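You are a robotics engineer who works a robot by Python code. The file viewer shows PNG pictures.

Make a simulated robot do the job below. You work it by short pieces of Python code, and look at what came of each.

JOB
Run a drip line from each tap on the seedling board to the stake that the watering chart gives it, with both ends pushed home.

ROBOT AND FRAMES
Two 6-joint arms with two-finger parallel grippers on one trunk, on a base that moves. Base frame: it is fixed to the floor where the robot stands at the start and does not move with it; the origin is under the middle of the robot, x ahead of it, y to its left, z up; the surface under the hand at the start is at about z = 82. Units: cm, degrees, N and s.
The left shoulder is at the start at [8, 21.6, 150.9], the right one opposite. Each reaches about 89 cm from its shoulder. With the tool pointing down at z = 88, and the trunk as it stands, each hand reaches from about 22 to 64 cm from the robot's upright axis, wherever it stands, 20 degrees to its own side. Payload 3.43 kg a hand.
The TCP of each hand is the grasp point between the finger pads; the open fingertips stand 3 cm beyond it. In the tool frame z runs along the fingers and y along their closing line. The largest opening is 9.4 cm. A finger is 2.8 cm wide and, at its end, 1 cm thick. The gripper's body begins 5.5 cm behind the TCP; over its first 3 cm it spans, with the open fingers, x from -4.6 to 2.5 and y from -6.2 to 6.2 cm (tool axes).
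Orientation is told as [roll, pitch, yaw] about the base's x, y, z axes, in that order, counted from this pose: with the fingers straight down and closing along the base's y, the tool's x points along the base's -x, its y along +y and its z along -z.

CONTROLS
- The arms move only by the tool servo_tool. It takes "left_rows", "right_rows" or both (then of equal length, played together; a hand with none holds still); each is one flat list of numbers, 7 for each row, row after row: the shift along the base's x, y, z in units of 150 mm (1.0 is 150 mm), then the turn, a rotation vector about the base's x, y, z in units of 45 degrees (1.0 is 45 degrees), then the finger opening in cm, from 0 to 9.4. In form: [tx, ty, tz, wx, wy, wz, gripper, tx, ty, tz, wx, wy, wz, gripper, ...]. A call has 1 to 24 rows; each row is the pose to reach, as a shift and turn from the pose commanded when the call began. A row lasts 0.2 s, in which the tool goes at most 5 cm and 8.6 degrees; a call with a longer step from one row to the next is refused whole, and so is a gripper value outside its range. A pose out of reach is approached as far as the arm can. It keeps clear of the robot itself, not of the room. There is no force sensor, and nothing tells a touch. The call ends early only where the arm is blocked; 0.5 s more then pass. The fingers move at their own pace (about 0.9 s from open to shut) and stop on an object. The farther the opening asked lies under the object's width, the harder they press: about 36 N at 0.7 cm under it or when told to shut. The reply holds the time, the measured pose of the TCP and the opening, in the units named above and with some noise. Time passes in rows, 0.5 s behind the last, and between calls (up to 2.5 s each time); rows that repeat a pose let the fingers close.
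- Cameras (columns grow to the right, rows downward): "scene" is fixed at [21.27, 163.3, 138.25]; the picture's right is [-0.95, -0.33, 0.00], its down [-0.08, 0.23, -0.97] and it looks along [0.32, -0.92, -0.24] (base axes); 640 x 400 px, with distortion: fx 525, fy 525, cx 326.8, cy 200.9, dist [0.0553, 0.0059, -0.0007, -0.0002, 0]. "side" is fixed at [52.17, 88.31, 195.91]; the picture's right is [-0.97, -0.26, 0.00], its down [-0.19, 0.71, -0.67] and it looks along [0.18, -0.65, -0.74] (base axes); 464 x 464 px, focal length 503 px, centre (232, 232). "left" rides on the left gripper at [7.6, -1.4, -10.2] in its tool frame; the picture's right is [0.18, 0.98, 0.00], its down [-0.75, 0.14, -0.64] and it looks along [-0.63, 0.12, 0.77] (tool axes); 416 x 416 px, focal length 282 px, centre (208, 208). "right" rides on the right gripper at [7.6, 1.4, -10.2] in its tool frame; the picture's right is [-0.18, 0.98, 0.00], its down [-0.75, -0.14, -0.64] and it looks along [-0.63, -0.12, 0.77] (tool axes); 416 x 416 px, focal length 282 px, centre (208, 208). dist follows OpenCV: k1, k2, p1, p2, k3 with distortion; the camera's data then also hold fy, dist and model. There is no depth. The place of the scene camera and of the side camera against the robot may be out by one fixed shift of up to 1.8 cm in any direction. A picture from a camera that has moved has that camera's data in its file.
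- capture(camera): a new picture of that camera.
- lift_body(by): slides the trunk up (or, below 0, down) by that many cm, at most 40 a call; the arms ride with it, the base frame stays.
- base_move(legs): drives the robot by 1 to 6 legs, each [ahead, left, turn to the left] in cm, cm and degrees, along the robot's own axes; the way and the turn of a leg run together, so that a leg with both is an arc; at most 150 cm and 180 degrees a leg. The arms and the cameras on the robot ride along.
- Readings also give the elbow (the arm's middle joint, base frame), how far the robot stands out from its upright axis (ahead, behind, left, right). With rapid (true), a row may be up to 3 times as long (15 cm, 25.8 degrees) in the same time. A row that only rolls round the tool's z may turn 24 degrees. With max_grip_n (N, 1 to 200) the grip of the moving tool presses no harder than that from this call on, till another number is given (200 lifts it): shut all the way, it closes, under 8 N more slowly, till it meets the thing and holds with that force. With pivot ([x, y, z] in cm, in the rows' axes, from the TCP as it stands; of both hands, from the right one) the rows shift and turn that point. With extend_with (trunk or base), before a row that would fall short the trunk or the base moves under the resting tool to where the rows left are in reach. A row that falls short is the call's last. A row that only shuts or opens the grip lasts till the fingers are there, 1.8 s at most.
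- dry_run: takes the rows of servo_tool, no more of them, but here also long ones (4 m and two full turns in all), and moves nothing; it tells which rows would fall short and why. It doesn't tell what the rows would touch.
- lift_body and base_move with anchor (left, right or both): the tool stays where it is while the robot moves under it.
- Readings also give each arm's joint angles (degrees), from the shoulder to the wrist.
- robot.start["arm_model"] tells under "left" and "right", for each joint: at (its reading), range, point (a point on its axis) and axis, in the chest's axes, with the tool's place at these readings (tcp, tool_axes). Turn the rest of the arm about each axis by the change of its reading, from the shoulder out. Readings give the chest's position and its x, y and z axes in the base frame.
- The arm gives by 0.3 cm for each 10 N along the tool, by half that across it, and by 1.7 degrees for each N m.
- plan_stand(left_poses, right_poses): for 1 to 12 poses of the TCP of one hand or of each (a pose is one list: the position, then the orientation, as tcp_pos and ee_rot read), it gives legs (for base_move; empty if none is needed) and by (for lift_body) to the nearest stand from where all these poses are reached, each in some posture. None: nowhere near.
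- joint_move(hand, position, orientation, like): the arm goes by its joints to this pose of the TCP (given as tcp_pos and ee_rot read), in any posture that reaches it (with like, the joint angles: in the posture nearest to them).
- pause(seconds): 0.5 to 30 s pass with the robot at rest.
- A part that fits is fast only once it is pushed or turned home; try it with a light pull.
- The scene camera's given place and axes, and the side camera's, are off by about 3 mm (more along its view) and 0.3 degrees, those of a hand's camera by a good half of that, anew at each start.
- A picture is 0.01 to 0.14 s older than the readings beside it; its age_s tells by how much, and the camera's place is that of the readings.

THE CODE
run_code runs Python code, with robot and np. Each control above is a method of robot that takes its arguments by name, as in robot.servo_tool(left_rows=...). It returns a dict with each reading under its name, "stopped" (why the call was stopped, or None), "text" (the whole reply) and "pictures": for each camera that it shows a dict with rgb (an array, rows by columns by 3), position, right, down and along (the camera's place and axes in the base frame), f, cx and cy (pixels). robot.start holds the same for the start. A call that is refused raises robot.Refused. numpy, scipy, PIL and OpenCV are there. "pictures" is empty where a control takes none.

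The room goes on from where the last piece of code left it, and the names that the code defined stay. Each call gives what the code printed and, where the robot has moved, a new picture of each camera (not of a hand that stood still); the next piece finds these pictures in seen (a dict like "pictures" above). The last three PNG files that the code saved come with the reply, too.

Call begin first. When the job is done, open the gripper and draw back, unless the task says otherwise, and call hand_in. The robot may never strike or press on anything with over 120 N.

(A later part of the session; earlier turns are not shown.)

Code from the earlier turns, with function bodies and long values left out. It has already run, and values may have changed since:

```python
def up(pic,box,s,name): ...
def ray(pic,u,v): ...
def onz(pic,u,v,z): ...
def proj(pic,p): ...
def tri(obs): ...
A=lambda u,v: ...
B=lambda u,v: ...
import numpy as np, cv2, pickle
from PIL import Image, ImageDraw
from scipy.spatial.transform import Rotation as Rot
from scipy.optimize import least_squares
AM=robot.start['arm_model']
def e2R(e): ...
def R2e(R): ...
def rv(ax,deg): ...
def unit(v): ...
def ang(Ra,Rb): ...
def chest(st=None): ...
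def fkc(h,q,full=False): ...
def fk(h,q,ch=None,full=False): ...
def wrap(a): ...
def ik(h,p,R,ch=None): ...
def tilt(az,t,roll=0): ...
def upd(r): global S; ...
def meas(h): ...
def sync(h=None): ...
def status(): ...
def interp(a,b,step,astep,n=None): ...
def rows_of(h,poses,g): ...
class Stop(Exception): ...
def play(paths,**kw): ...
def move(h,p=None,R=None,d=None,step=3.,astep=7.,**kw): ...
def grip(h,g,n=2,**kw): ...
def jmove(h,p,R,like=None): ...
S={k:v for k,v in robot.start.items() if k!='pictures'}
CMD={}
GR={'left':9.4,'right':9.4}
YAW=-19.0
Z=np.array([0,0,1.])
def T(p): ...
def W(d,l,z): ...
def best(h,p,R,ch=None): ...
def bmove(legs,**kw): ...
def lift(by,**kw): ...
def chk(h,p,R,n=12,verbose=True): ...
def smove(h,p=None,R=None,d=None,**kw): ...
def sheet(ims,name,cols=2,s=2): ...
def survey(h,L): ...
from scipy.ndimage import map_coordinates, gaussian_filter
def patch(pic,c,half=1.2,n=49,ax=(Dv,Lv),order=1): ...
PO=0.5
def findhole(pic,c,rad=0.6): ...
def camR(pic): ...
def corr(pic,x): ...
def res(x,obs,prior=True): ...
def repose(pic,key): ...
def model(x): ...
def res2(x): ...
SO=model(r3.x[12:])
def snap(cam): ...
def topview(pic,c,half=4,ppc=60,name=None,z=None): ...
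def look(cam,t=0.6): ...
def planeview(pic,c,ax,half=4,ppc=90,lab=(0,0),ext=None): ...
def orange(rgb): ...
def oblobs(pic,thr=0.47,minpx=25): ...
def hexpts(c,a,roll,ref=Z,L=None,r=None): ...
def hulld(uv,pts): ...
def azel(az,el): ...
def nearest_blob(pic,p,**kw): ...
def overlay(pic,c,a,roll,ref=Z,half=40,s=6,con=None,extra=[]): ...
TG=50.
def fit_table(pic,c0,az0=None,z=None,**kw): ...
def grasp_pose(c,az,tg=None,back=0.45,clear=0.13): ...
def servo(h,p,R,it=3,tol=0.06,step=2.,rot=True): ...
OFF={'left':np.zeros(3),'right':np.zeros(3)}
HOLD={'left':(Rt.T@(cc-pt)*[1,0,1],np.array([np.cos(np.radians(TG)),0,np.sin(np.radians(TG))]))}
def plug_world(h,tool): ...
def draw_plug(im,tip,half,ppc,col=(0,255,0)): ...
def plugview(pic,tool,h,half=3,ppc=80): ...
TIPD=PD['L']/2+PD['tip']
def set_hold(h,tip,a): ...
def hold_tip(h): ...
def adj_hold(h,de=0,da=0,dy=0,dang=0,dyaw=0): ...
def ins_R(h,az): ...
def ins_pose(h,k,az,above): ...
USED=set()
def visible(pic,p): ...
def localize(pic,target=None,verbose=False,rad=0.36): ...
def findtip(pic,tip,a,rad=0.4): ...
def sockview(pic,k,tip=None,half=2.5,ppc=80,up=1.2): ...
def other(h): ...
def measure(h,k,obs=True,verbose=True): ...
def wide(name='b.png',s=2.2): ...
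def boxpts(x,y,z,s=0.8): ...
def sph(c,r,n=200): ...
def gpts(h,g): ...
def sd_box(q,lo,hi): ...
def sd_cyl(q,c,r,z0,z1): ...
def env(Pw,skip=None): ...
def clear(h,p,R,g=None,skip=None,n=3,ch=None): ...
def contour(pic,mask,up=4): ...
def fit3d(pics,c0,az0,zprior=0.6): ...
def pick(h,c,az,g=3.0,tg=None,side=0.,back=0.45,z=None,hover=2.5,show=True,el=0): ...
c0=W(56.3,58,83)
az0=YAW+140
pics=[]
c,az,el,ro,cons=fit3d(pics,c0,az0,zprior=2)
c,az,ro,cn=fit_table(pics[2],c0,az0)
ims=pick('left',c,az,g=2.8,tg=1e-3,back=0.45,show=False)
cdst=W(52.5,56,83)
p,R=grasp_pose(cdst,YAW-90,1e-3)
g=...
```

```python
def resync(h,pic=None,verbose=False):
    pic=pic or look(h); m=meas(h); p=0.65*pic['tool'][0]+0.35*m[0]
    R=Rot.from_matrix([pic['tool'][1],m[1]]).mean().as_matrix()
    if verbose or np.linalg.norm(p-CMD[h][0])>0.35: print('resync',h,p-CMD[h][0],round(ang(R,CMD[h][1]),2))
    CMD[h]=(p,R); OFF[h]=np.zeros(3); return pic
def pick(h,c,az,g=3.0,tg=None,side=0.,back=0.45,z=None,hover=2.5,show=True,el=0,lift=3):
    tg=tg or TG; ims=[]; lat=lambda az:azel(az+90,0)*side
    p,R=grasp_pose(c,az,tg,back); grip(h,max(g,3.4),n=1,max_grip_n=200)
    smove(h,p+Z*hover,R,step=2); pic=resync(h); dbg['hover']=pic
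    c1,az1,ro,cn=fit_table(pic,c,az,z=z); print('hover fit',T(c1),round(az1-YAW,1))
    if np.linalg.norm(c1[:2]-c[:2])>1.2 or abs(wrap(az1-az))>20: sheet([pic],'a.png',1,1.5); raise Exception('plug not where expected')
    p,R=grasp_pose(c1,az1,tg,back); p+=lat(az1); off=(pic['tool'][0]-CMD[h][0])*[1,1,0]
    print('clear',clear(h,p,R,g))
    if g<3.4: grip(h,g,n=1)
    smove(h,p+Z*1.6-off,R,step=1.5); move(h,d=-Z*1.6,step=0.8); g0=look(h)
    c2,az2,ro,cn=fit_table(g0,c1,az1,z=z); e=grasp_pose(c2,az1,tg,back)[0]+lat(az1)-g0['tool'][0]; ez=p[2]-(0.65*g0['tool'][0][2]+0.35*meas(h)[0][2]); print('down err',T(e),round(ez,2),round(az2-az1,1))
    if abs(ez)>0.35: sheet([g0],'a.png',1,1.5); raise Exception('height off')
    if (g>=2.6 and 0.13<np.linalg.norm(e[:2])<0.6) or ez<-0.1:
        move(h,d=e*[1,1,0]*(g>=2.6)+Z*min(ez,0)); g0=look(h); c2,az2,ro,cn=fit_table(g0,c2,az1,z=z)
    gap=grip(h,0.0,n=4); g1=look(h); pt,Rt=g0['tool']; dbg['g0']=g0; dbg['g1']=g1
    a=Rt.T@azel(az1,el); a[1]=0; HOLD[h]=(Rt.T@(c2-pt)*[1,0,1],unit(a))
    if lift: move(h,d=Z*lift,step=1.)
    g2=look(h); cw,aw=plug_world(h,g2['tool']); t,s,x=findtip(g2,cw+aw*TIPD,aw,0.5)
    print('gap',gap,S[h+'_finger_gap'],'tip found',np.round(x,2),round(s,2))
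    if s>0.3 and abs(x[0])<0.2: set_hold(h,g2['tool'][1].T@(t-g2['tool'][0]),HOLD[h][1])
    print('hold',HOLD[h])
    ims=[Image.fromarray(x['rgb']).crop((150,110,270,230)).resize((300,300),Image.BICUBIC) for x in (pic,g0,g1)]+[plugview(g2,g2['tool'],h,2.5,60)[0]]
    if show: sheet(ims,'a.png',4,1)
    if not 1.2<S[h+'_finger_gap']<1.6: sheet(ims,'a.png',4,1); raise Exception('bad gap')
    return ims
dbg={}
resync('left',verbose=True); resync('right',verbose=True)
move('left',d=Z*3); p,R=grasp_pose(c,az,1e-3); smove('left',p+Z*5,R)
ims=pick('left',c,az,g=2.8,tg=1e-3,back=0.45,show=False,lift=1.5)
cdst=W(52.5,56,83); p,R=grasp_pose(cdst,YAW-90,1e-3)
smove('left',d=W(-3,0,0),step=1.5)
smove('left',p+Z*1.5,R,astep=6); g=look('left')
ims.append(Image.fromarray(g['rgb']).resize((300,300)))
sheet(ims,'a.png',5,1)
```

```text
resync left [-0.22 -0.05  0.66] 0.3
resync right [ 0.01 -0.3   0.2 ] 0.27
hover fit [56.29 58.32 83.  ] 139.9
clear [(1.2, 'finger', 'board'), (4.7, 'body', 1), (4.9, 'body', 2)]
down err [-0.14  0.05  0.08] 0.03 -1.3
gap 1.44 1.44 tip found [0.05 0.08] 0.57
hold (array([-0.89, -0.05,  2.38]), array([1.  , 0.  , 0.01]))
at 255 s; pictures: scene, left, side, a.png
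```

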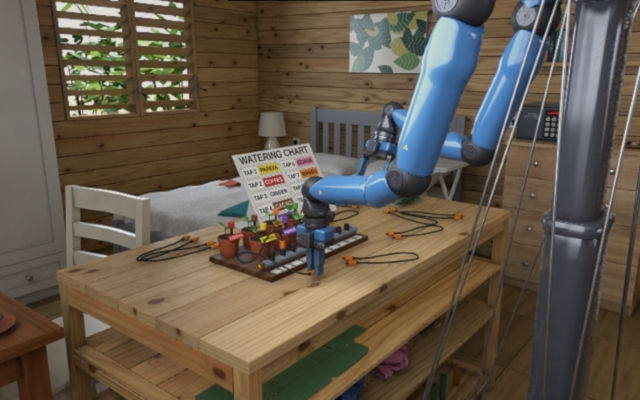

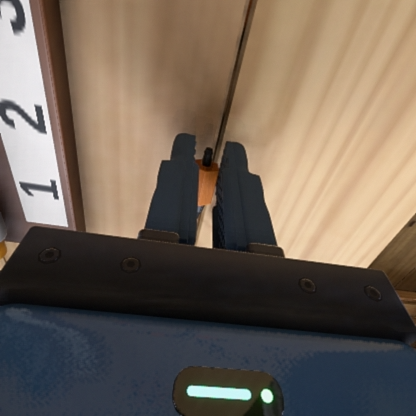

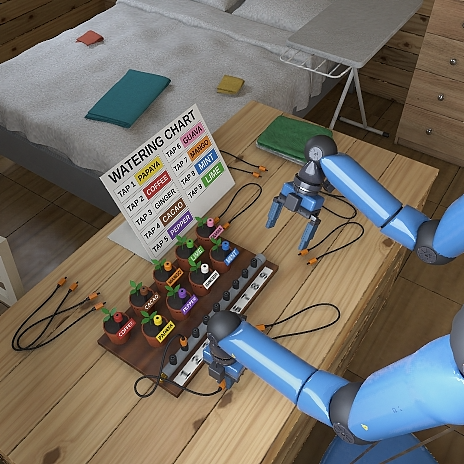

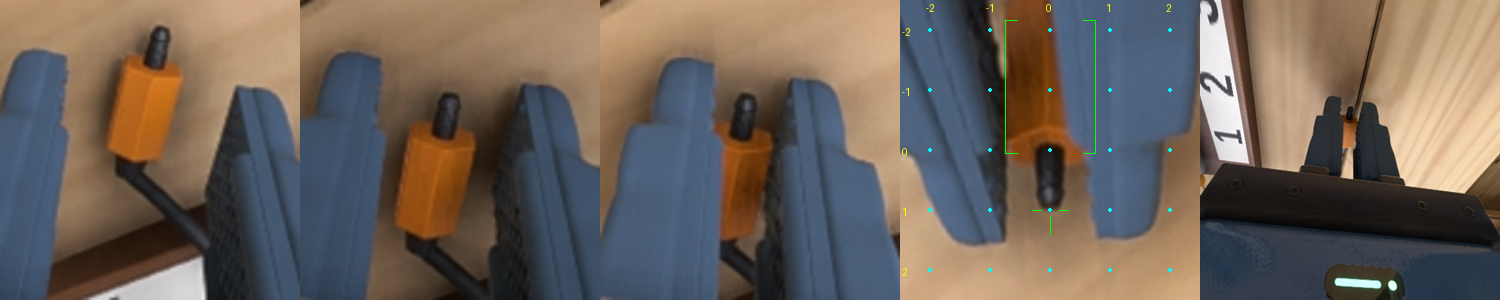

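```python
def pivot(h,Rn,pl,astep=6.,n=None):
    """turn to Rn about the tool-frame point pl"""
    p,R=CMD[h]; c=p+R@np.array(pl); path=[(c-RR@np.array(pl),RR) for _,RR in interp((p,R),(p,Rn),3,astep,n)]
    return play({h:path})
def close_and_hold(h,c,az,lift=3):
    g0=look(h); c2,az2,ro,cn=fit_table(g0,c,az); print('before closing',T(c2),round(az2-YAW,1),'in tool',g0['tool'][1].T@(c2-g0['tool'][0]))
    gap=grip(h,0.0,n=4); g1=look(h); pt,Rt=g0['tool']
    a=Rt.T@azel(az,0); a[1]=0; HOLD[h]=(Rt.T@(c2-pt)*[1,0,1],unit(a))
    move(h,d=Z*lift,step=1.); g2=look(h); cw,aw=plug_world(h,g2['tool']); t,s,x=findtip(g2,cw+aw*TIPD,aw,0.5)
    print('gap',gap,S[h+'_finger_gap'],'tip found',np.round(x,2),round(s,2))
    if s>0.3 and abs(x[0])<0.2: set_hold(h,g2['tool'][1].T@(t-g2['tool'][0]),HOLD[h][1])
    return [Image.fromarray(x['rgb']).crop((150,110,270,230)).resize((300,300),Image.BICUBIC) for x in (g0,g1)]+[plugview(g2,g2['tool'],h,2.5,60)[0]]
move('left',d=-Z*1.5,step=.7); grip('left',1.85,n=2); a=look('left'); print(T(a['tool'][0]))
pivot('left',tilt(YAW-90,50,180),(-1.4,0,3),astep=5); b=look('left')
c2,az2,ro,cn=fit_table(b,cdst,YAW-90); print(T(c2),az2-YAW,T(grasp_pose(c2,YAW-90)[0]-b['tool'][0]),S['left_finger_gap'])
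sheet([Image.fromarray(x['rgb']).crop((130,90,290,250)) for x in (a,b)],'a.png',2,2.5)
```

```text
[52.46 54.98 85.24]
[52.2 56.7 83. ] -85.62454940283169 [-0.21  0.81  0.08] 1.88
at 261 s; pictures: scene, left, side, a.png
```

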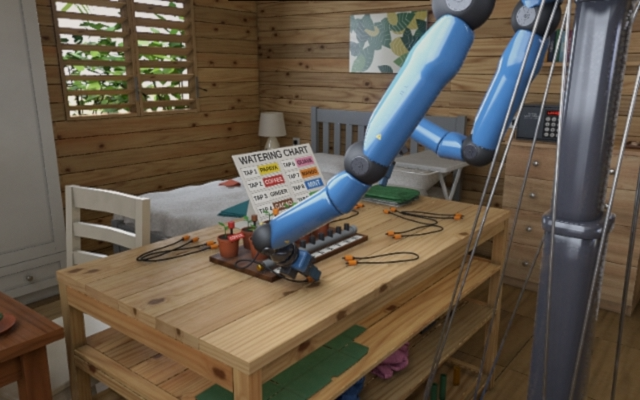

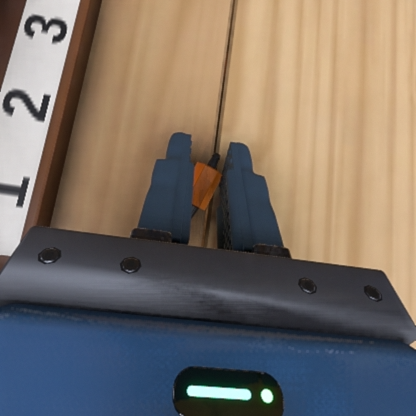

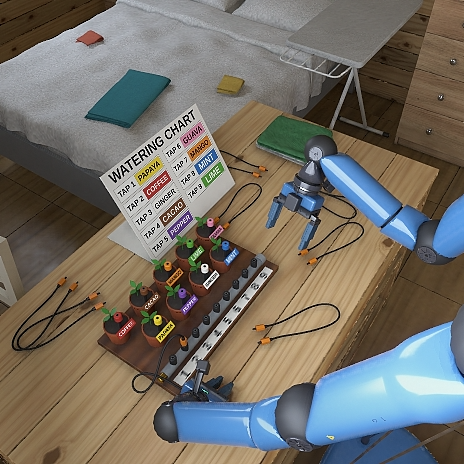

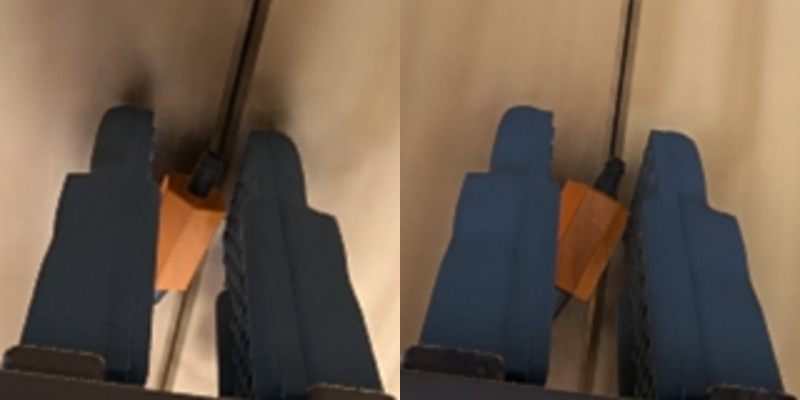

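```python
move('left',d=W(0.1,0.55,0),step=0.3)
ims=close_and_hold('left',c2,YAW-90); sheet(ims,'a.png',3,1.3); print(HOLD)
```

```text
before closing [52.3  57.22 83.  ] -85.4 in tool [-1.17  0.21  2.38]
gap 1.28 1.28 tip found [-0.02 -0.05] 0.9
{'left': (array([-1.2 ,  0.02,  2.34]), array([0.64, 0.  , 0.77]))}
at 268 s; pictures: scene, left, side, a.png
```

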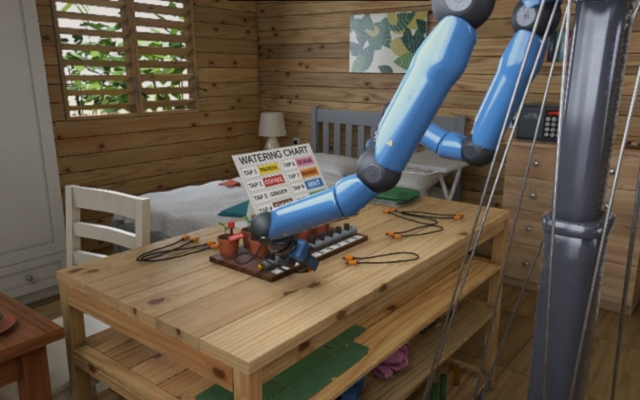

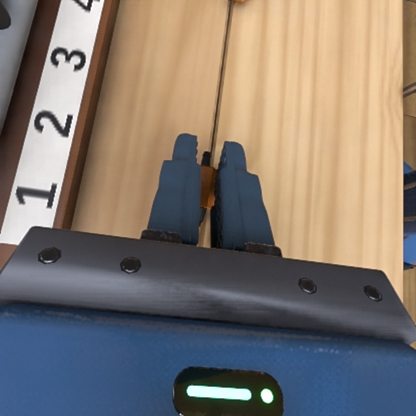

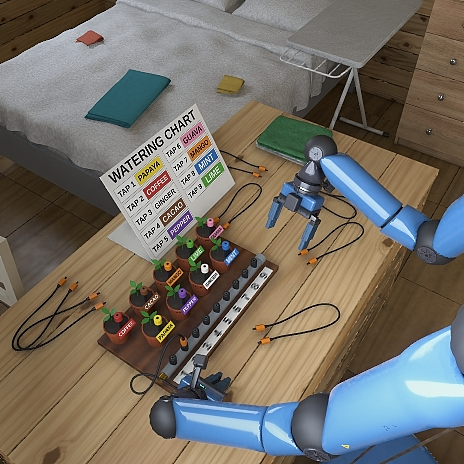

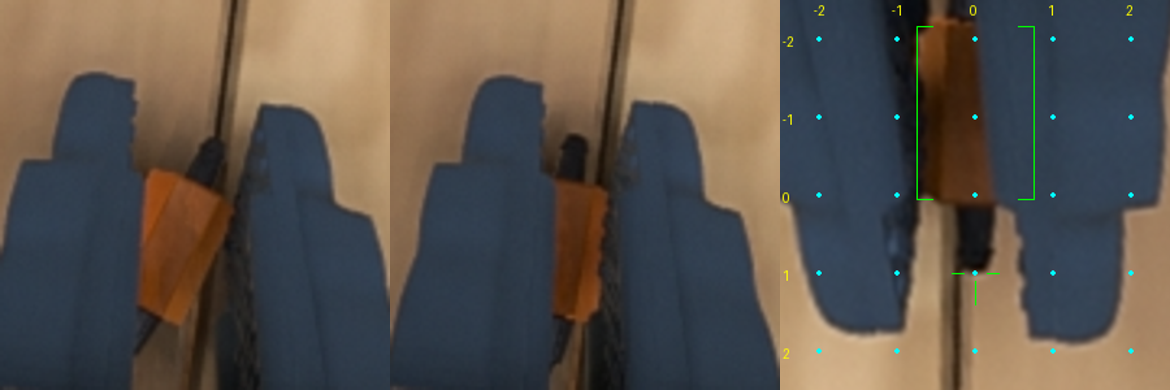

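```python
smove('left',W(52,58,99),step=2)
smove('left',W(55,58,101),ins_R('left',0),astep=5)
smove('right',W(56,46,104),tilt(YAW+85,25,0))
f1=look('right'); f2=snap('left')
def inhand(h,own,o):
    c,a=plug_world(h,own['tool']); tip=c+a*TIPD; t,s,x=findtip(o,tip,a,0.6); im,e=plugview(o,own['tool'],h); print('obs tip',np.round(x,2),round(s,2),'e in tool',e)
    return im
sheet([inhand('left',f2,f1),Image.fromarray(f1['rgb']).rotate(180),Image.fromarray(f2['rgb']).rotate(180)],'a.png',3,1); wide()
```

```text
obs tip [-0.25 -0.07] 0.31 e in tool [-0.76 -0.16  0.64]
at 281 s; pictures: scene, right, left, side, a.png, b.png
```

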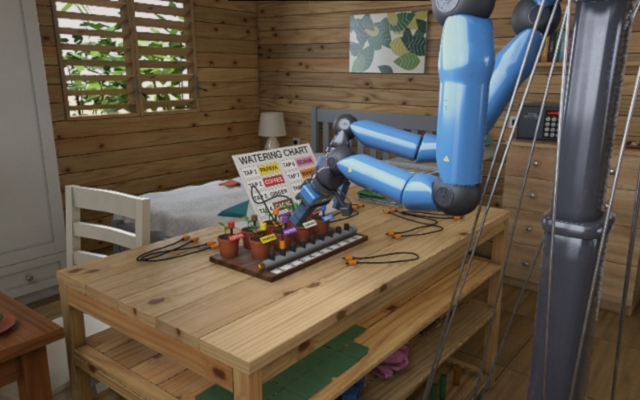

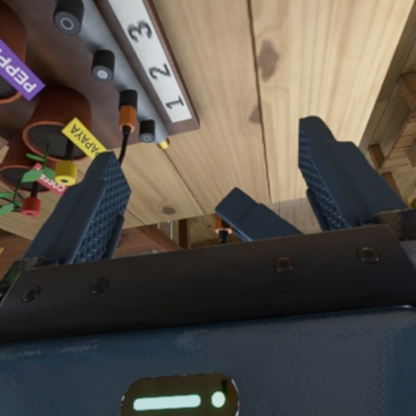

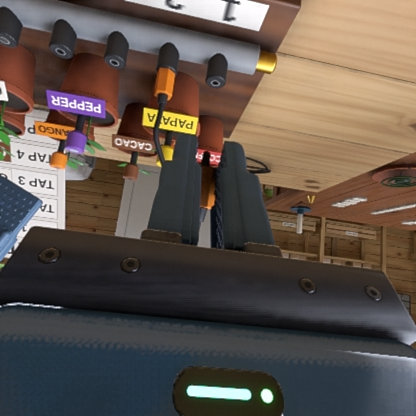

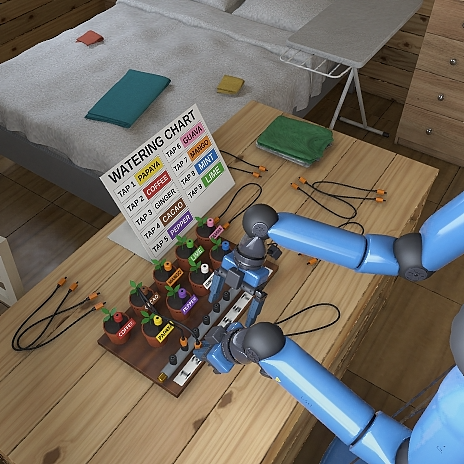

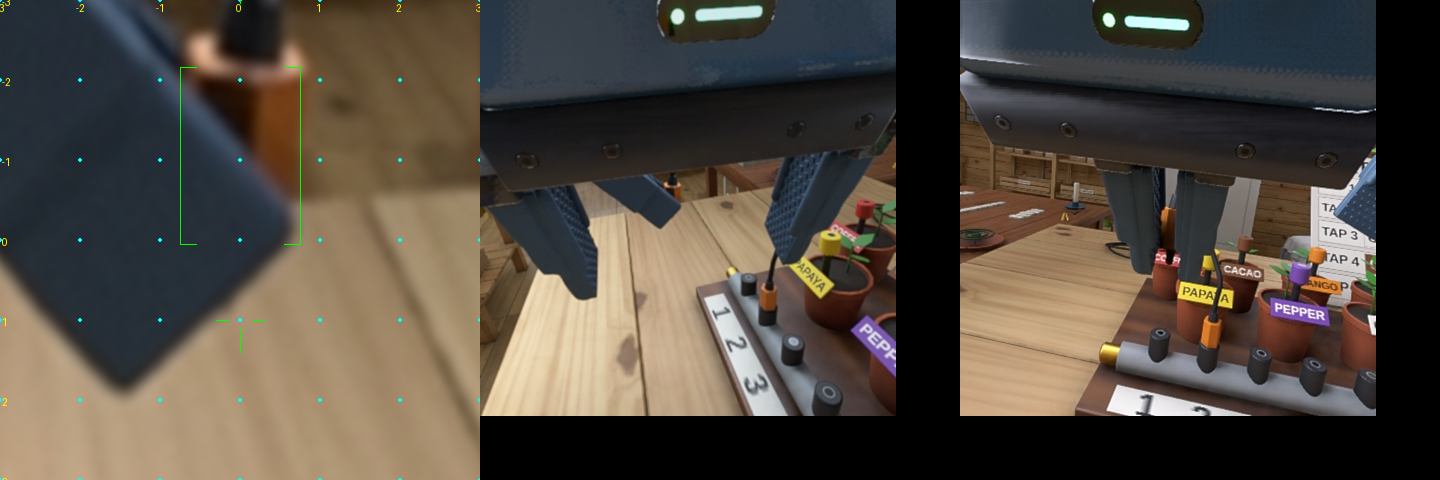

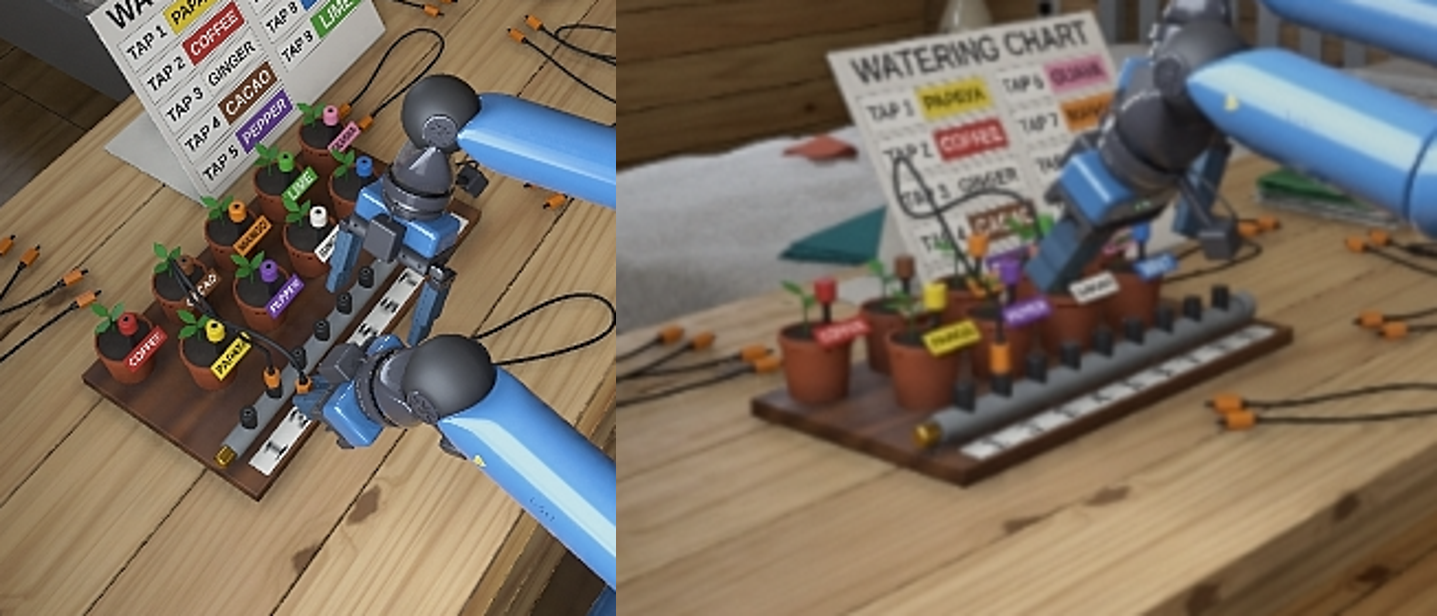

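```python
adj_hold('left',de=-0.08,dang=-3.5)
smove('right',W(50,12,106),tilt(YAW+60,25,0))
lift(-9,anchor='both'); resync('left'); resync('right')
smove('left',W(55,47,103),ins_R('left',15),step=2.5)
smove('left',W(64,42,104),ins_R('left',40),step=2.5); wide('a.png',1.6)
smove('left',W(75,48,104),ins_R('left',45),step=2.5)
p,R=ins_pose('left','coffee',45,5); print(clear('left',*ins_pose('left','coffee',45,-1),skip='coffee'))
smove('left',p,R,step=2.5); g=look('left'); wide('b.png',1.6); status()
```

```text
[(1.1, 'finger', 'pot coffee'), (1.6, 'cam', 'pepper'), (3.6, 'cam', 'pot pepper')]
left [ 93.24  28.83 102.47] [  0.  -43.7  25.8] gap 1.26 q [-13.9  42.9   0.   43.2 -40.3 -65.8  68.9] err [-0.15 -0.16  0.09] 0.24
right [ 51.4   -4.69 106.03] [  0.2 -25.1  40.9] gap 9.41 q [  22.2    6.1    0.   114.6   27.4 -114.6  -69. ] err [0.01 0.   0.03] 0.07
chest [16.42, 36.76, 147.15] base [16.67, 36.79, -18.9] t 294.5
at 295 s; pictures: scene, right, left, side, a.png, b.png
```

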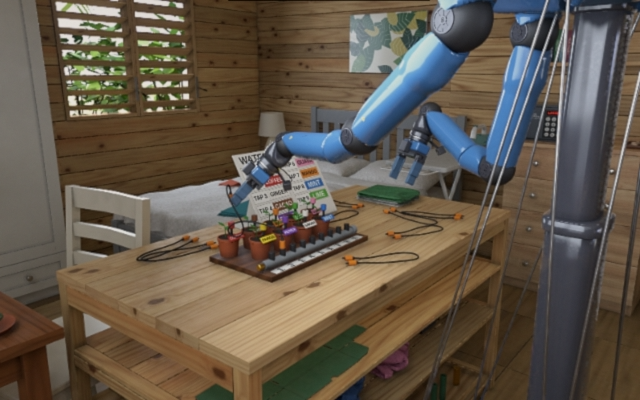

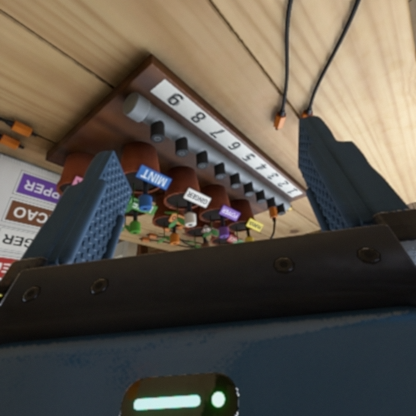

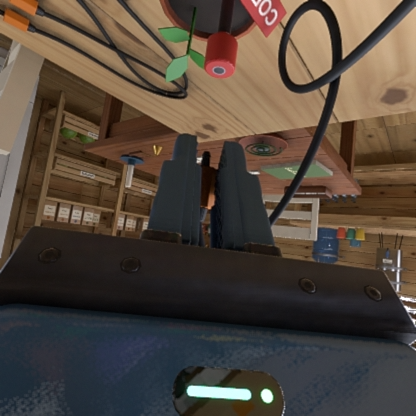

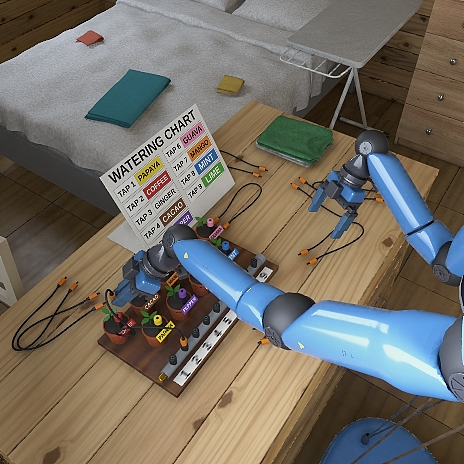

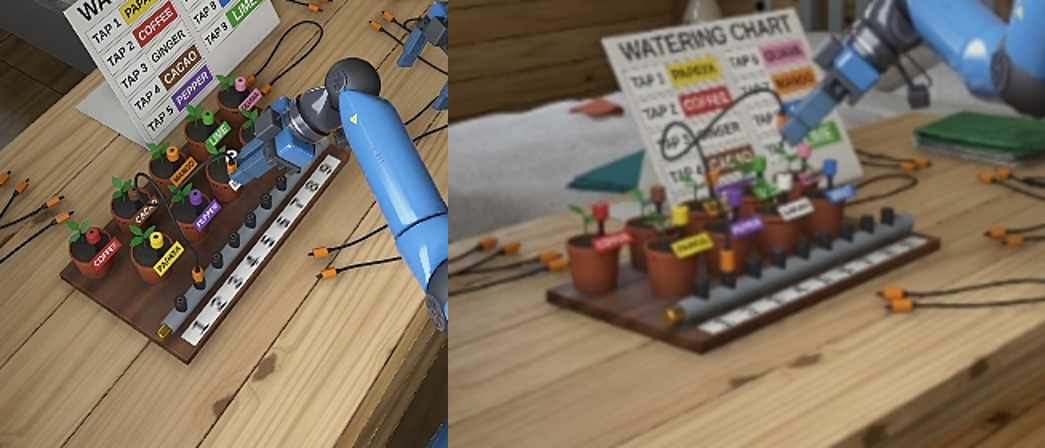

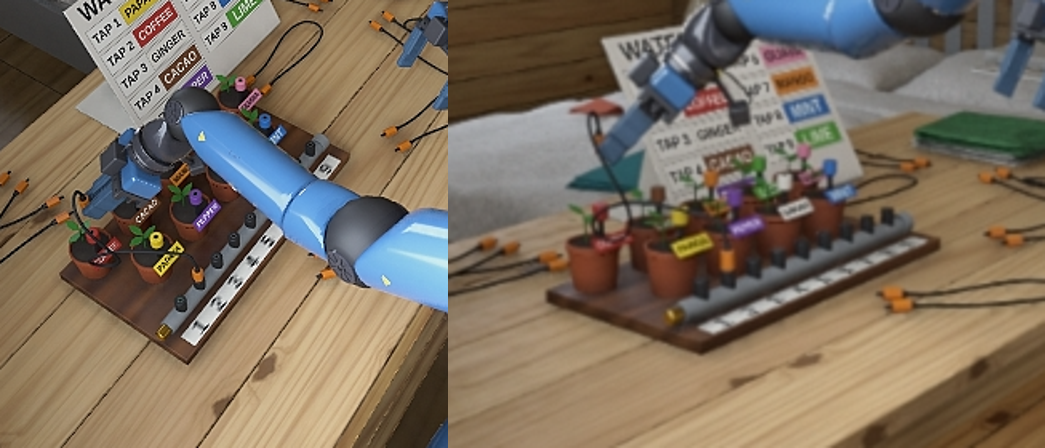

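```python
def localize(pic,target=None,verbose=False,rad=0.36,prior=None):
    obs=[]
    for k,c in SO.items():
        if k in USED or not visible(pic,c): continue
        v=unit(pic['position']-c)
        if v[2]<0.25 or np.linalg.norm(pic['position']-c)>35: continue
        uv,s,x=findhole(pic,c,rad)
        if s<0.45 and np.hypot(*x)<0.6: obs.append((k,uv,s))
    if not obs:
        if verbose: print('no holes')
        return pic,[]
    w=[(1.0 if o[0]==target else 0.6) for o in obs]; x0=np.zeros(3) if prior is None else prior
    f=lambda x:np.r_[np.concatenate([(proj({**pic,'position':pic['position']+x},SO[k])-uv)*ww for (k,uv,s),ww in zip(obs,w)]),(x-x0)*2.0]
    r=least_squares(f,np.zeros(3),loss='cauchy',f_scale=0.5)
    if verbose: print(pic['cam'],'shift',T(r.x),[(o[0],round(o[2],2),np.round(e,1).tolist()) for o,e in zip(obs,f(r.x)[:-3].reshape(-1,2))])
    q={**pic,'position':pic['position']+r.x}; q['tool']=(pic['tool'][0]+r.x,pic['tool'][1]); q['shift']=r.x; return q,obs
def tiprel(h,k,pic):
    c,a=plug_world(h,pic['tool']); return c+a*TIPD-SO[k]
def blend(h,pic):
    """average the picture's pose with the TCP reading"""
    d=(meas(h)[0]-pic['tool'][0])*0.3; q={**pic,'position':pic['position']+d}; q['tool']=(pic['tool'][0]+d,pic['tool'][1]); return q
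def align(h,k,az,heights=(5,3,1.6,0.8)):
    """step down over the socket; returns the commanded height at which the tip is level with the hole"""
    est=[]; ims=[]; bias=np.zeros(3); R=ins_R(h,az)
    for i,hh in enumerate(heights):
        p=ins_pose(h,k,az,hh)[0]; smove(h,p-bias,R,step=1.5)
        raw=blend(h,look(h,0.7)); pic,obs=localize(raw,k,True); rel=tiprel(h,k,pic)
        b=rel-Z*hh+bias; est.append(b); w=np.array([0.6**j for j in range(len(est))][::-1]); bias=(np.array(est)*w[:,None]).sum(0)/w.sum()
        print(hh,'tip rel',T(rel),'bias',T(b))
    ims.append(sockview(pic,k,SO[k]+rel))
    lat=R[:,1]; bias=bias+lat*((b-bias)@lat)*0.6
    p=ins_pose(h,k,az,0)[0]-bias; return p,ims,pic
def push(h,k,p0,seq,ims=None,prior=None):
    out=[]
    for dz in seq:
        move(h,p0+Z*dz,step=0.3); pic=blend(h,look(h,0.6)); 
        rel=T(tiprel(h,k,pic)+(0 if prior is None else prior)); out.append(rel); print('cmd',dz,'tip',rel,'gap',S[h+'_finger_gap'],'ang',round(ang(meas(h)[1],CMD[h][1]),2))
        if ims is not None:
            q={**pic,'position':pic['position']+(0 if prior is None else prior)}; ims.append(sockview(q,k,SO[k]+W(*rel)))
    return out
c,a=plug_world('left',g['tool']); print(findtip(g,c+a*TIPD,a))
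p0,ims,pic=align('left','coffee',45)
push('left','coffee',p0,[-0.1,-0.5],ims,pic.get('shift')); sheet(ims,'a.png',3,1)
```

```text
(array([95.65, 29.93, 99.54]), np.float32(0.96508956), (np.float64(0.025000000000000133), np.float64(-0.04999999999999982)))
left shift [-0.09  0.02 -0.05] [('coffee', np.float64(0.03), [0.0, -0.0])]
5 tip rel [-0.08 -0.14  5.  ] bias [-0.08 -0.14 -0.  ]
left shift [ 0.01 -0.03 -0.04] [('coffee', np.float64(0.02), [-0.0, -0.0])]
3 tip rel [0.06 0.05 2.98] bias [-0.01 -0.09 -0.02]
left shift [-0.05  0.01 -0.07] [('coffee', np.float64(0.03), [0.0, -0.0])]
1.6 tip rel [-0.06 -0.06  1.61] bias [-0.1  -0.18  0.  ]
left shift [-0.04 -0.14  0.01] [('papaya', np.float64(0.01), [-0.1, -0.2]), ('coffee', np.float64(0.06), [0.1, 0.2]), ('cacao', np.float64(0.02), [-0.0, 0.1])]
0.8 tip rel [-0.03 -0.08  0.8 ] bias [-0.1  -0.22 -0.  ]
cmd -0.1 tip [-0.14 -0.25 -0.03] gap 1.26 ang 0.42
cmd -0.5 tip [-0.14 -0.26 -0.03] gap 1.26 ang 0.42
at 308 s; pictures: scene, left, side, a.png
```

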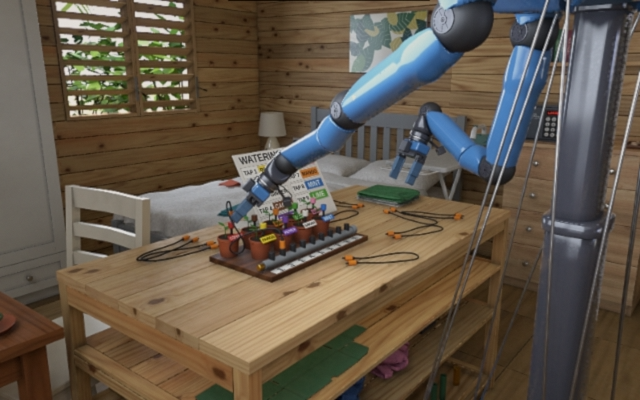

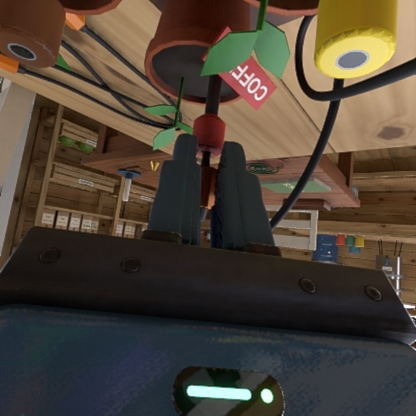

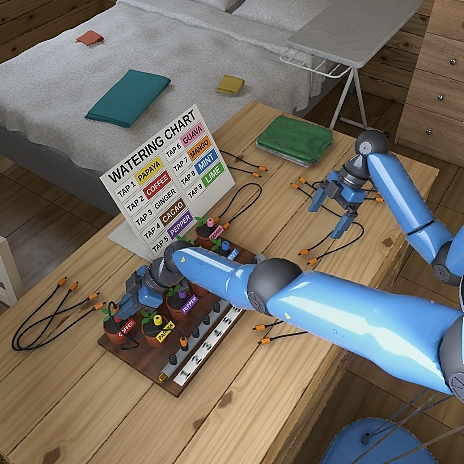

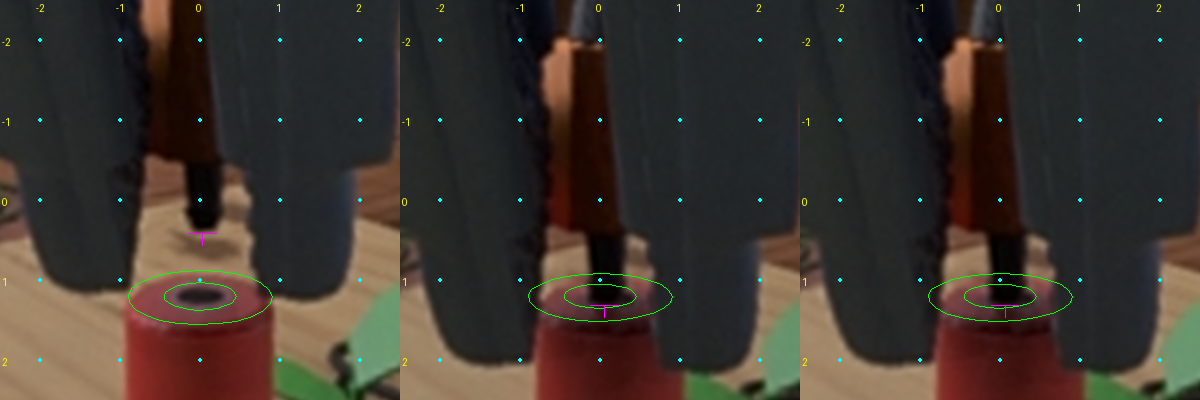

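```python
fw=azel(YAW+45,0); lt=azel(YAW+135,0)
move('left',p0+Z*0.5); p1=p0+fw*0.2+lt*0.02; move('left',p1+Z*0.5)
raw=blend('left',look('left')); pic,_=localize(raw,'coffee',True); print(T(tiprel('left','coffee',raw)),T(tiprel('left','coffee',pic)))
ims=[sockview(pic,'coffee',SO['coffee']+tiprel('left','coffee',pic))]
push('left','coffee',p1,[-0.1,-0.5],ims,pic.get('shift')); sheet(ims,'a.png',3,1)
```

```text
left shift [-0.11 -0.05 -0.04] [('papaya', np.float64(0.03), [-0.1, -0.4]), ('coffee', np.float64(0.07), [0.2, 0.3]), ('cacao', np.float64(0.02), [-0.0, 0.1])]
[0.03 0.14 0.99] [-0.08  0.09  0.95]
cmd -0.1 tip [-0.06  0.17  0.21] gap 1.26 ang 0.36
cmd -0.5 tip [-0.17  0.17 -0.09] gap 1.26 ang 0.31
at 313 s; pictures: scene, side, a.png
```

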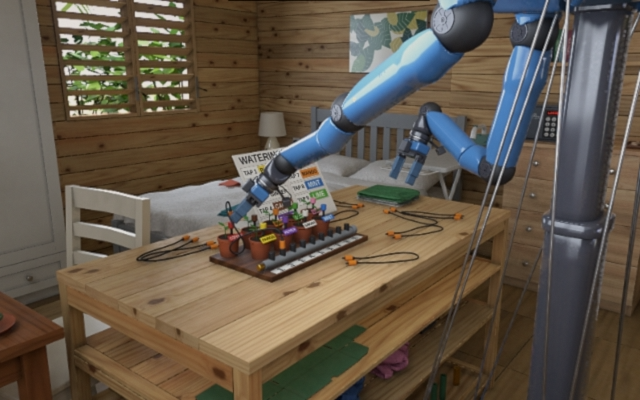

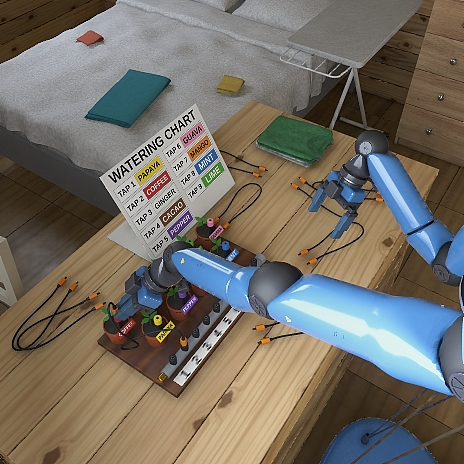

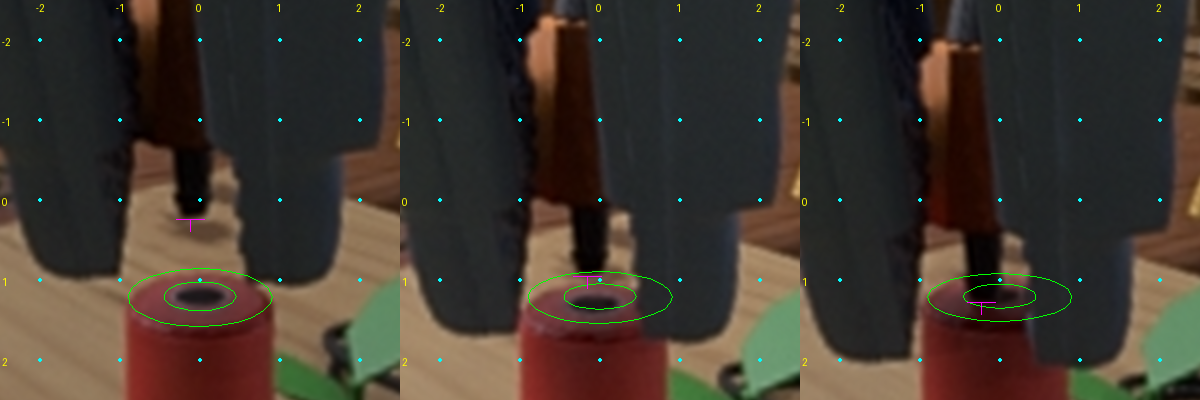

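```python
print(S['text'])
def where(h,k,verbose=False,t=0.6):
    raw=blend(h,look(h,t)); pic,obs=localize(raw,k,verbose); return tiprel(h,k,pic),pic,obs
def azframe(h,v):
    R=CMD[h][1]; f=unit(R[:,2]*[1,1,0]); return np.array([v@f,v@np.cross(Z,f),v[2]])
def center(h,k,hh,tol=0.05,it=5,fwd=0.,verbose=False):
    f=unit(CMD[h][1][:,2]*[1,1,0])
    for i in range(it):
        rel,pic,obs=where(h,k,verbose); e=Z*hh+f*fwd-rel; print(' fwd,left,up',azframe(h,rel),[o[0] for o in obs])
        if np.linalg.norm(e[:2])<tol and abs(e[2])<0.15: break
        if i<it-1: move(h,d=e*(0.8 if np.linalg.norm(e)<0.3 else 1),step=0.6)
    return rel,pic
move('left',d=Z*0.6); resync('left',verbose=True)
rel,pic=center('left','coffee',0.55)
ims=[sockview(pic,'coffee',SO['coffee']+rel)]
for dz in (-0.5,-0.3,-0.3):
    r_=move('left',d=Z*dz,step=0.3); rel,pic,obs=where('left','coffee'); print(dz,azframe('left',rel),[o[0] for o in obs],r_['text'].split('\n')[:2]); ims.append(sockview(pic,'coffee',SO['coffee']+rel))
sheet(ims,'a.png',4,1)
```

```text
taken
resync left [-0.12 -0.11  0.39] 0.28
 fwd,left,up [0.04 0.05 0.48] ['papaya', 'coffee', 'cacao']
 fwd,left,up [-0.06  0.03  0.53] ['papaya', 'coffee', 'cacao']
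 fwd,left,up [ 0.05 -0.01  0.58] ['papaya', 'coffee', 'cacao']
 fwd,left,up [ 0.05 -0.    0.58] ['papaya', 'coffee', 'cacao']
 fwd,left,up [-0.02 -0.02  0.59] ['papaya', 'coffee', 'cacao']
-0.5 [-0.04  0.03  0.18] ['papaya', 'coffee', 'cacao'] ['clock: 320.8', 'left_tcp_pos: [93.4, 28.95, 97.67]']
-0.3 [-0.12  0.08 -0.09] ['papaya', 'cacao'] ['clock: 322.3', 'left_tcp_pos: [93.39, 29.05, 97.32]']
-0.3 [-0.12  0.08 -0.09] ['papaya', 'cacao'] ['clock: 323.3', 'left_tcp_pos: [93.39, 29.05, 97.33]']
at 324 s; pictures: scene, side, a.png
```

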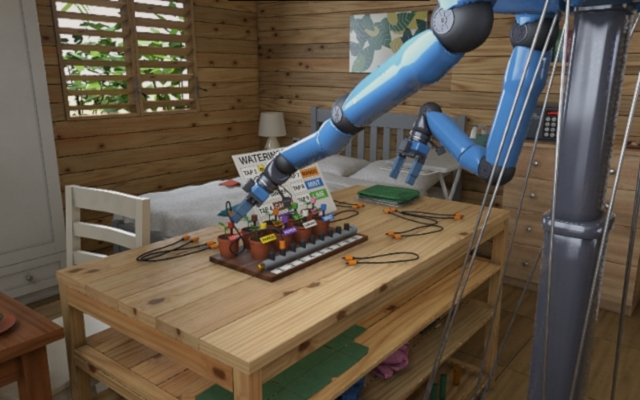

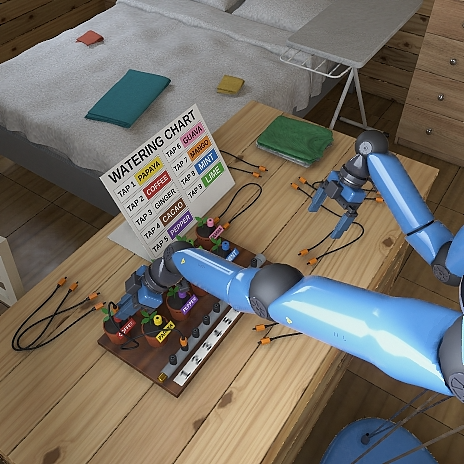

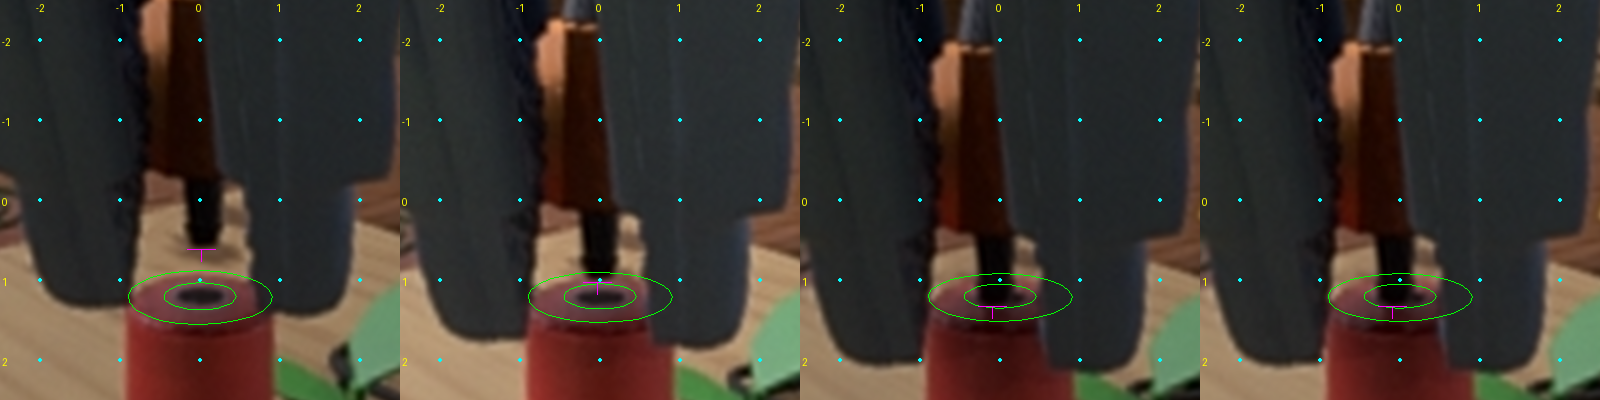

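```python
print(r_['text']); print(r_['stopped'])
move('left',d=Z*1.0); resync('left',verbose=True)
smove('left',d=Z*7,step=2)
smove('left',W(74,48,104),step=2.5); smove('left',W(64,44,103),ins_R('left',0),step=2.5)
smove('right',W(56,22,107),tilt(YAW+80,25,0))
smove('right',W(65.5,34,104.5),tilt(YAW+90,25,0))
def face_to(h,cam_pos):
    """turn the hand about the held plug so that its closing line points at the camera"""
    p,R=CMD[h]; c=p+R@HOLD[h][0]; v=unit(cam_pos-c); y=R[:,1]*np.sign(R[:,1]@v); ax=np.cross(y,v)
    pivot(h,rv(ax,np.degrees(np.arcsin(np.linalg.norm(ax))))@R,HOLD[h][0])
o=look('right'); face_to('left',o['position']); own=look('left'); o=snap('right')
sheet([inhand('left',own,o),Image.fromarray(o['rgb']).rotate(180)],'a.png',2,1.2)
```

```text
clock: 323.3
left_tcp_pos: [93.39, 29.05, 97.33]
left_ee_rot: [0.1, -43.3, 25.7]
left_finger_gap: 1.26
left_joint angles: [-13.6, 52.4, 0.0, 14.9, -47.7, -52.2, 83.6]
left_elbow: [57.35, 38.14, 127.9]
left hand out of reach, approached as far as the arm can: row 1 (row 1: the arm is stretched; short by 0.4 cm and 0.0 degrees)
right_tcp_pos: [51.4, -4.69, 106.03]
right_ee_rot: [0.2, -25.1, 40.9]
right_finger_gap: 9.41
right_joint angles: [22.2, 6.2, 0.0, 114.7, 27.5, -114.7, -69.0]
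right_elbow: [22.98, 8.47, 111.36]
left joints allow a turn about the tool's z of: [260.0, -90.0]
trunk travel left (down, up): [-80.4, 3.6]
robot x, y, heading: [16.67, 36.79, -18.9]
stands out: [78.5, 38.9, 35.4, 41.0]
chest position: [16.62, 36.76, 147.09]
chest axes: [[0.9463, -0.3233, -0.0003], [0.3233, 0.9463, 0.0001], [0.0002, -0.0002, 1.0]]
None
resync left [-0.18 -0.1   0.44] 0.06
obs tip [-0.1  0. ] 0.77 e in tool [-0.72  0.01  0.69]
at 337 s; pictures: scene, right, left, side, a.png
```

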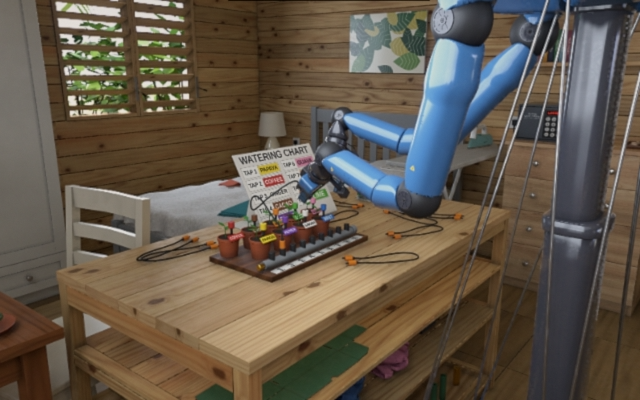

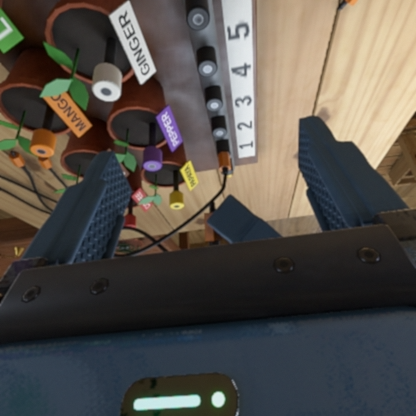

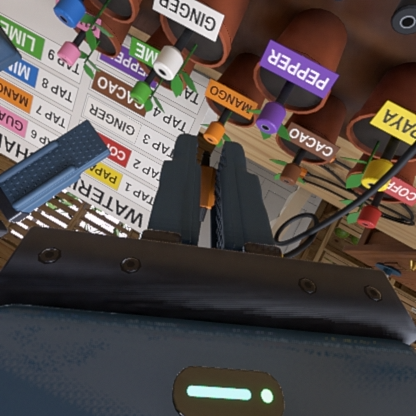

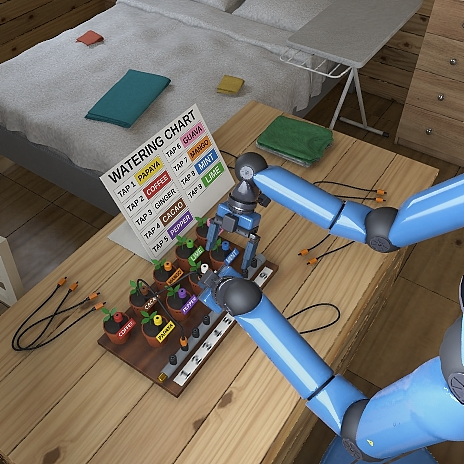

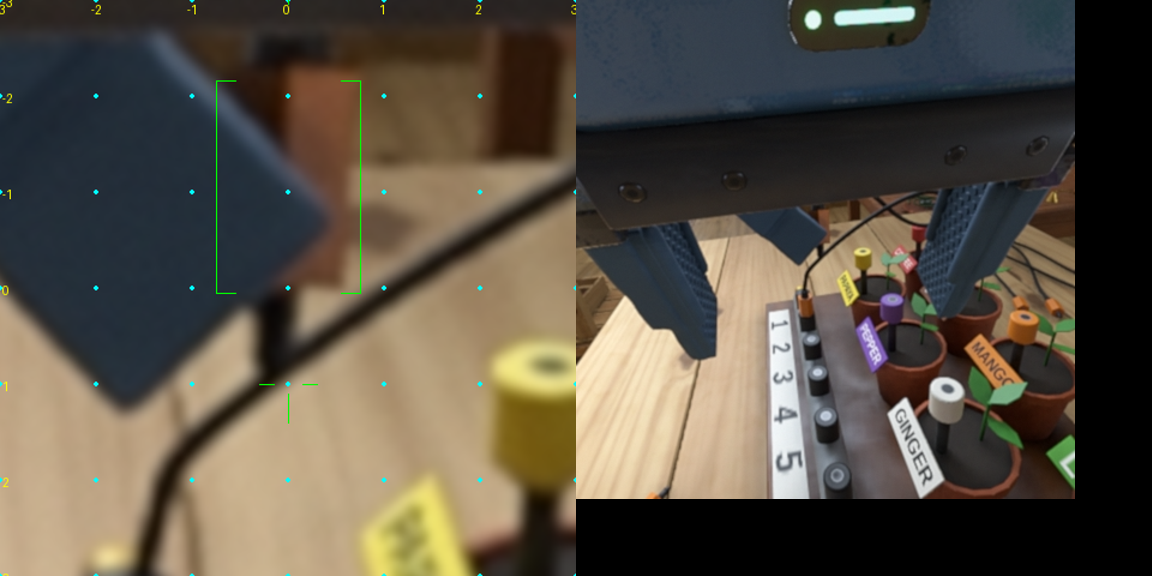

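```python
for h in AM: AM[h]['range'][3][0]=15.0
def play(paths,**kw):
    n=len(next(iter(paths.values())))
    for i in range(0,n,20):
        a={h+'_rows':rows_of(h,ps[i:i+20],GR[h]) for h,ps in paths.items()}
        r=upd(robot.servo_tool(**a,**kw))
        for h,ps in paths.items(): CMD[h]=ps[i:i+20][-1]
        bad=[h for h in paths if np.linalg.norm(meas(h)[0]-CMD[h][0])>1.3 or ang(meas(h)[1],CMD[h][1])>4]
        msg=[l for l in r['text'].split('\n') if not l.startswith(('clock','left_','right_','trunk travel','robot x','stands out','chest','left joints allow','right joints allow')) and l.strip()]
        if msg: print('MSG',msg)
        if r['stopped'] or bad or any('short' in m or 'reach' in m for m in msg):
            print('STOPPED',r['stopped'],bad)
            for h in paths: sync(h)
            raise Stop()
    return r
def finger_shift(h,own,o,verbose=True):
    """shift (tool x, z) of the near finger as the other camera sees it"""
    p,R=own['tool']; sy=np.sign((o['position']-p)@R[:,1]); y=sy*(S[h+'_finger_gap']/2+0.55)
    g=o['rgb'].astype(float); g=np.log(g[...,0]+20)
    def edge(pts,nrm):
        s=np.linspace(-0.45,0.45,46); out=[]
        for q in pts:
            uv=proj(o,p+(np.array(q)+s[:,None]*np.array(nrm))@R.T); v=map_coordinates(g,[uv[:,1]-PO,uv[:,0]-PO],order=3); d=gaussian_filter(np.gradient(v),1.5); out.append(s[d.argmax()])
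        return np.median(out)
    ez=edge([(x,y,3) for x in np.linspace(0.3,1.1,7)],(0,0,1)); ep=edge([(1.4,y,z) for z in np.linspace(1,2.6,7)],(1,0,0))
    if verbose: print('finger edges: end',round(ez,2),'+x side',round(ep,2))
    return ep,ez
def inhand(h,own,o,fix=None):
    c,a=plug_world(h,own['tool']); tip=c+a*TIPD; t,s,x=findtip(o,tip,a,0.5); im,e=plugview(o,own['tool'],h); print('obs tip',np.round(x,2),round(s,2),'e in tool',e)
    ep,ez=finger_shift(h,own,o); a_=HOLD[h][1]; e_=np.array([-a_[2],0,a_[0]]); sh=np.array([ep,0,ez]); print('finger shift along e,a',round(sh@e_,2),round(sh@a_,2))
    return im
ims=[inhand('left',own,o)]
for d in (W(-2,1,0.5),W(-3,-1,-0.5)):
    move('left',d=d); move('right',d=d*[1,1,0]+Z*0.7); o=look('right'); face_to('left',o['position']); own=look('left'); o=snap('right'); ims.append(inhand('left',own,o))
sheet(ims,'a.png',3,1)
```

```text
obs tip [-0.1  0. ] 0.77 e in tool [-0.72  0.01  0.69]
finger edges: end -0.09 +x side 0.09
finger shift along e,a -0.13 -0.0
obs tip [-0.1  -0.15] 0.94 e in tool [-0.72  0.01  0.69]
finger edges: end -0.03 +x side 0.07
finger shift along e,a -0.07 0.03
obs tip [-0.05 -0.27] 0.92 e in tool [-0.72  0.01  0.69]
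finger edges: end -0.11 +x side -0.09
finger shift along e,a -0.01 -0.14
at 344 s; pictures: scene, right, left, side, a.png
```

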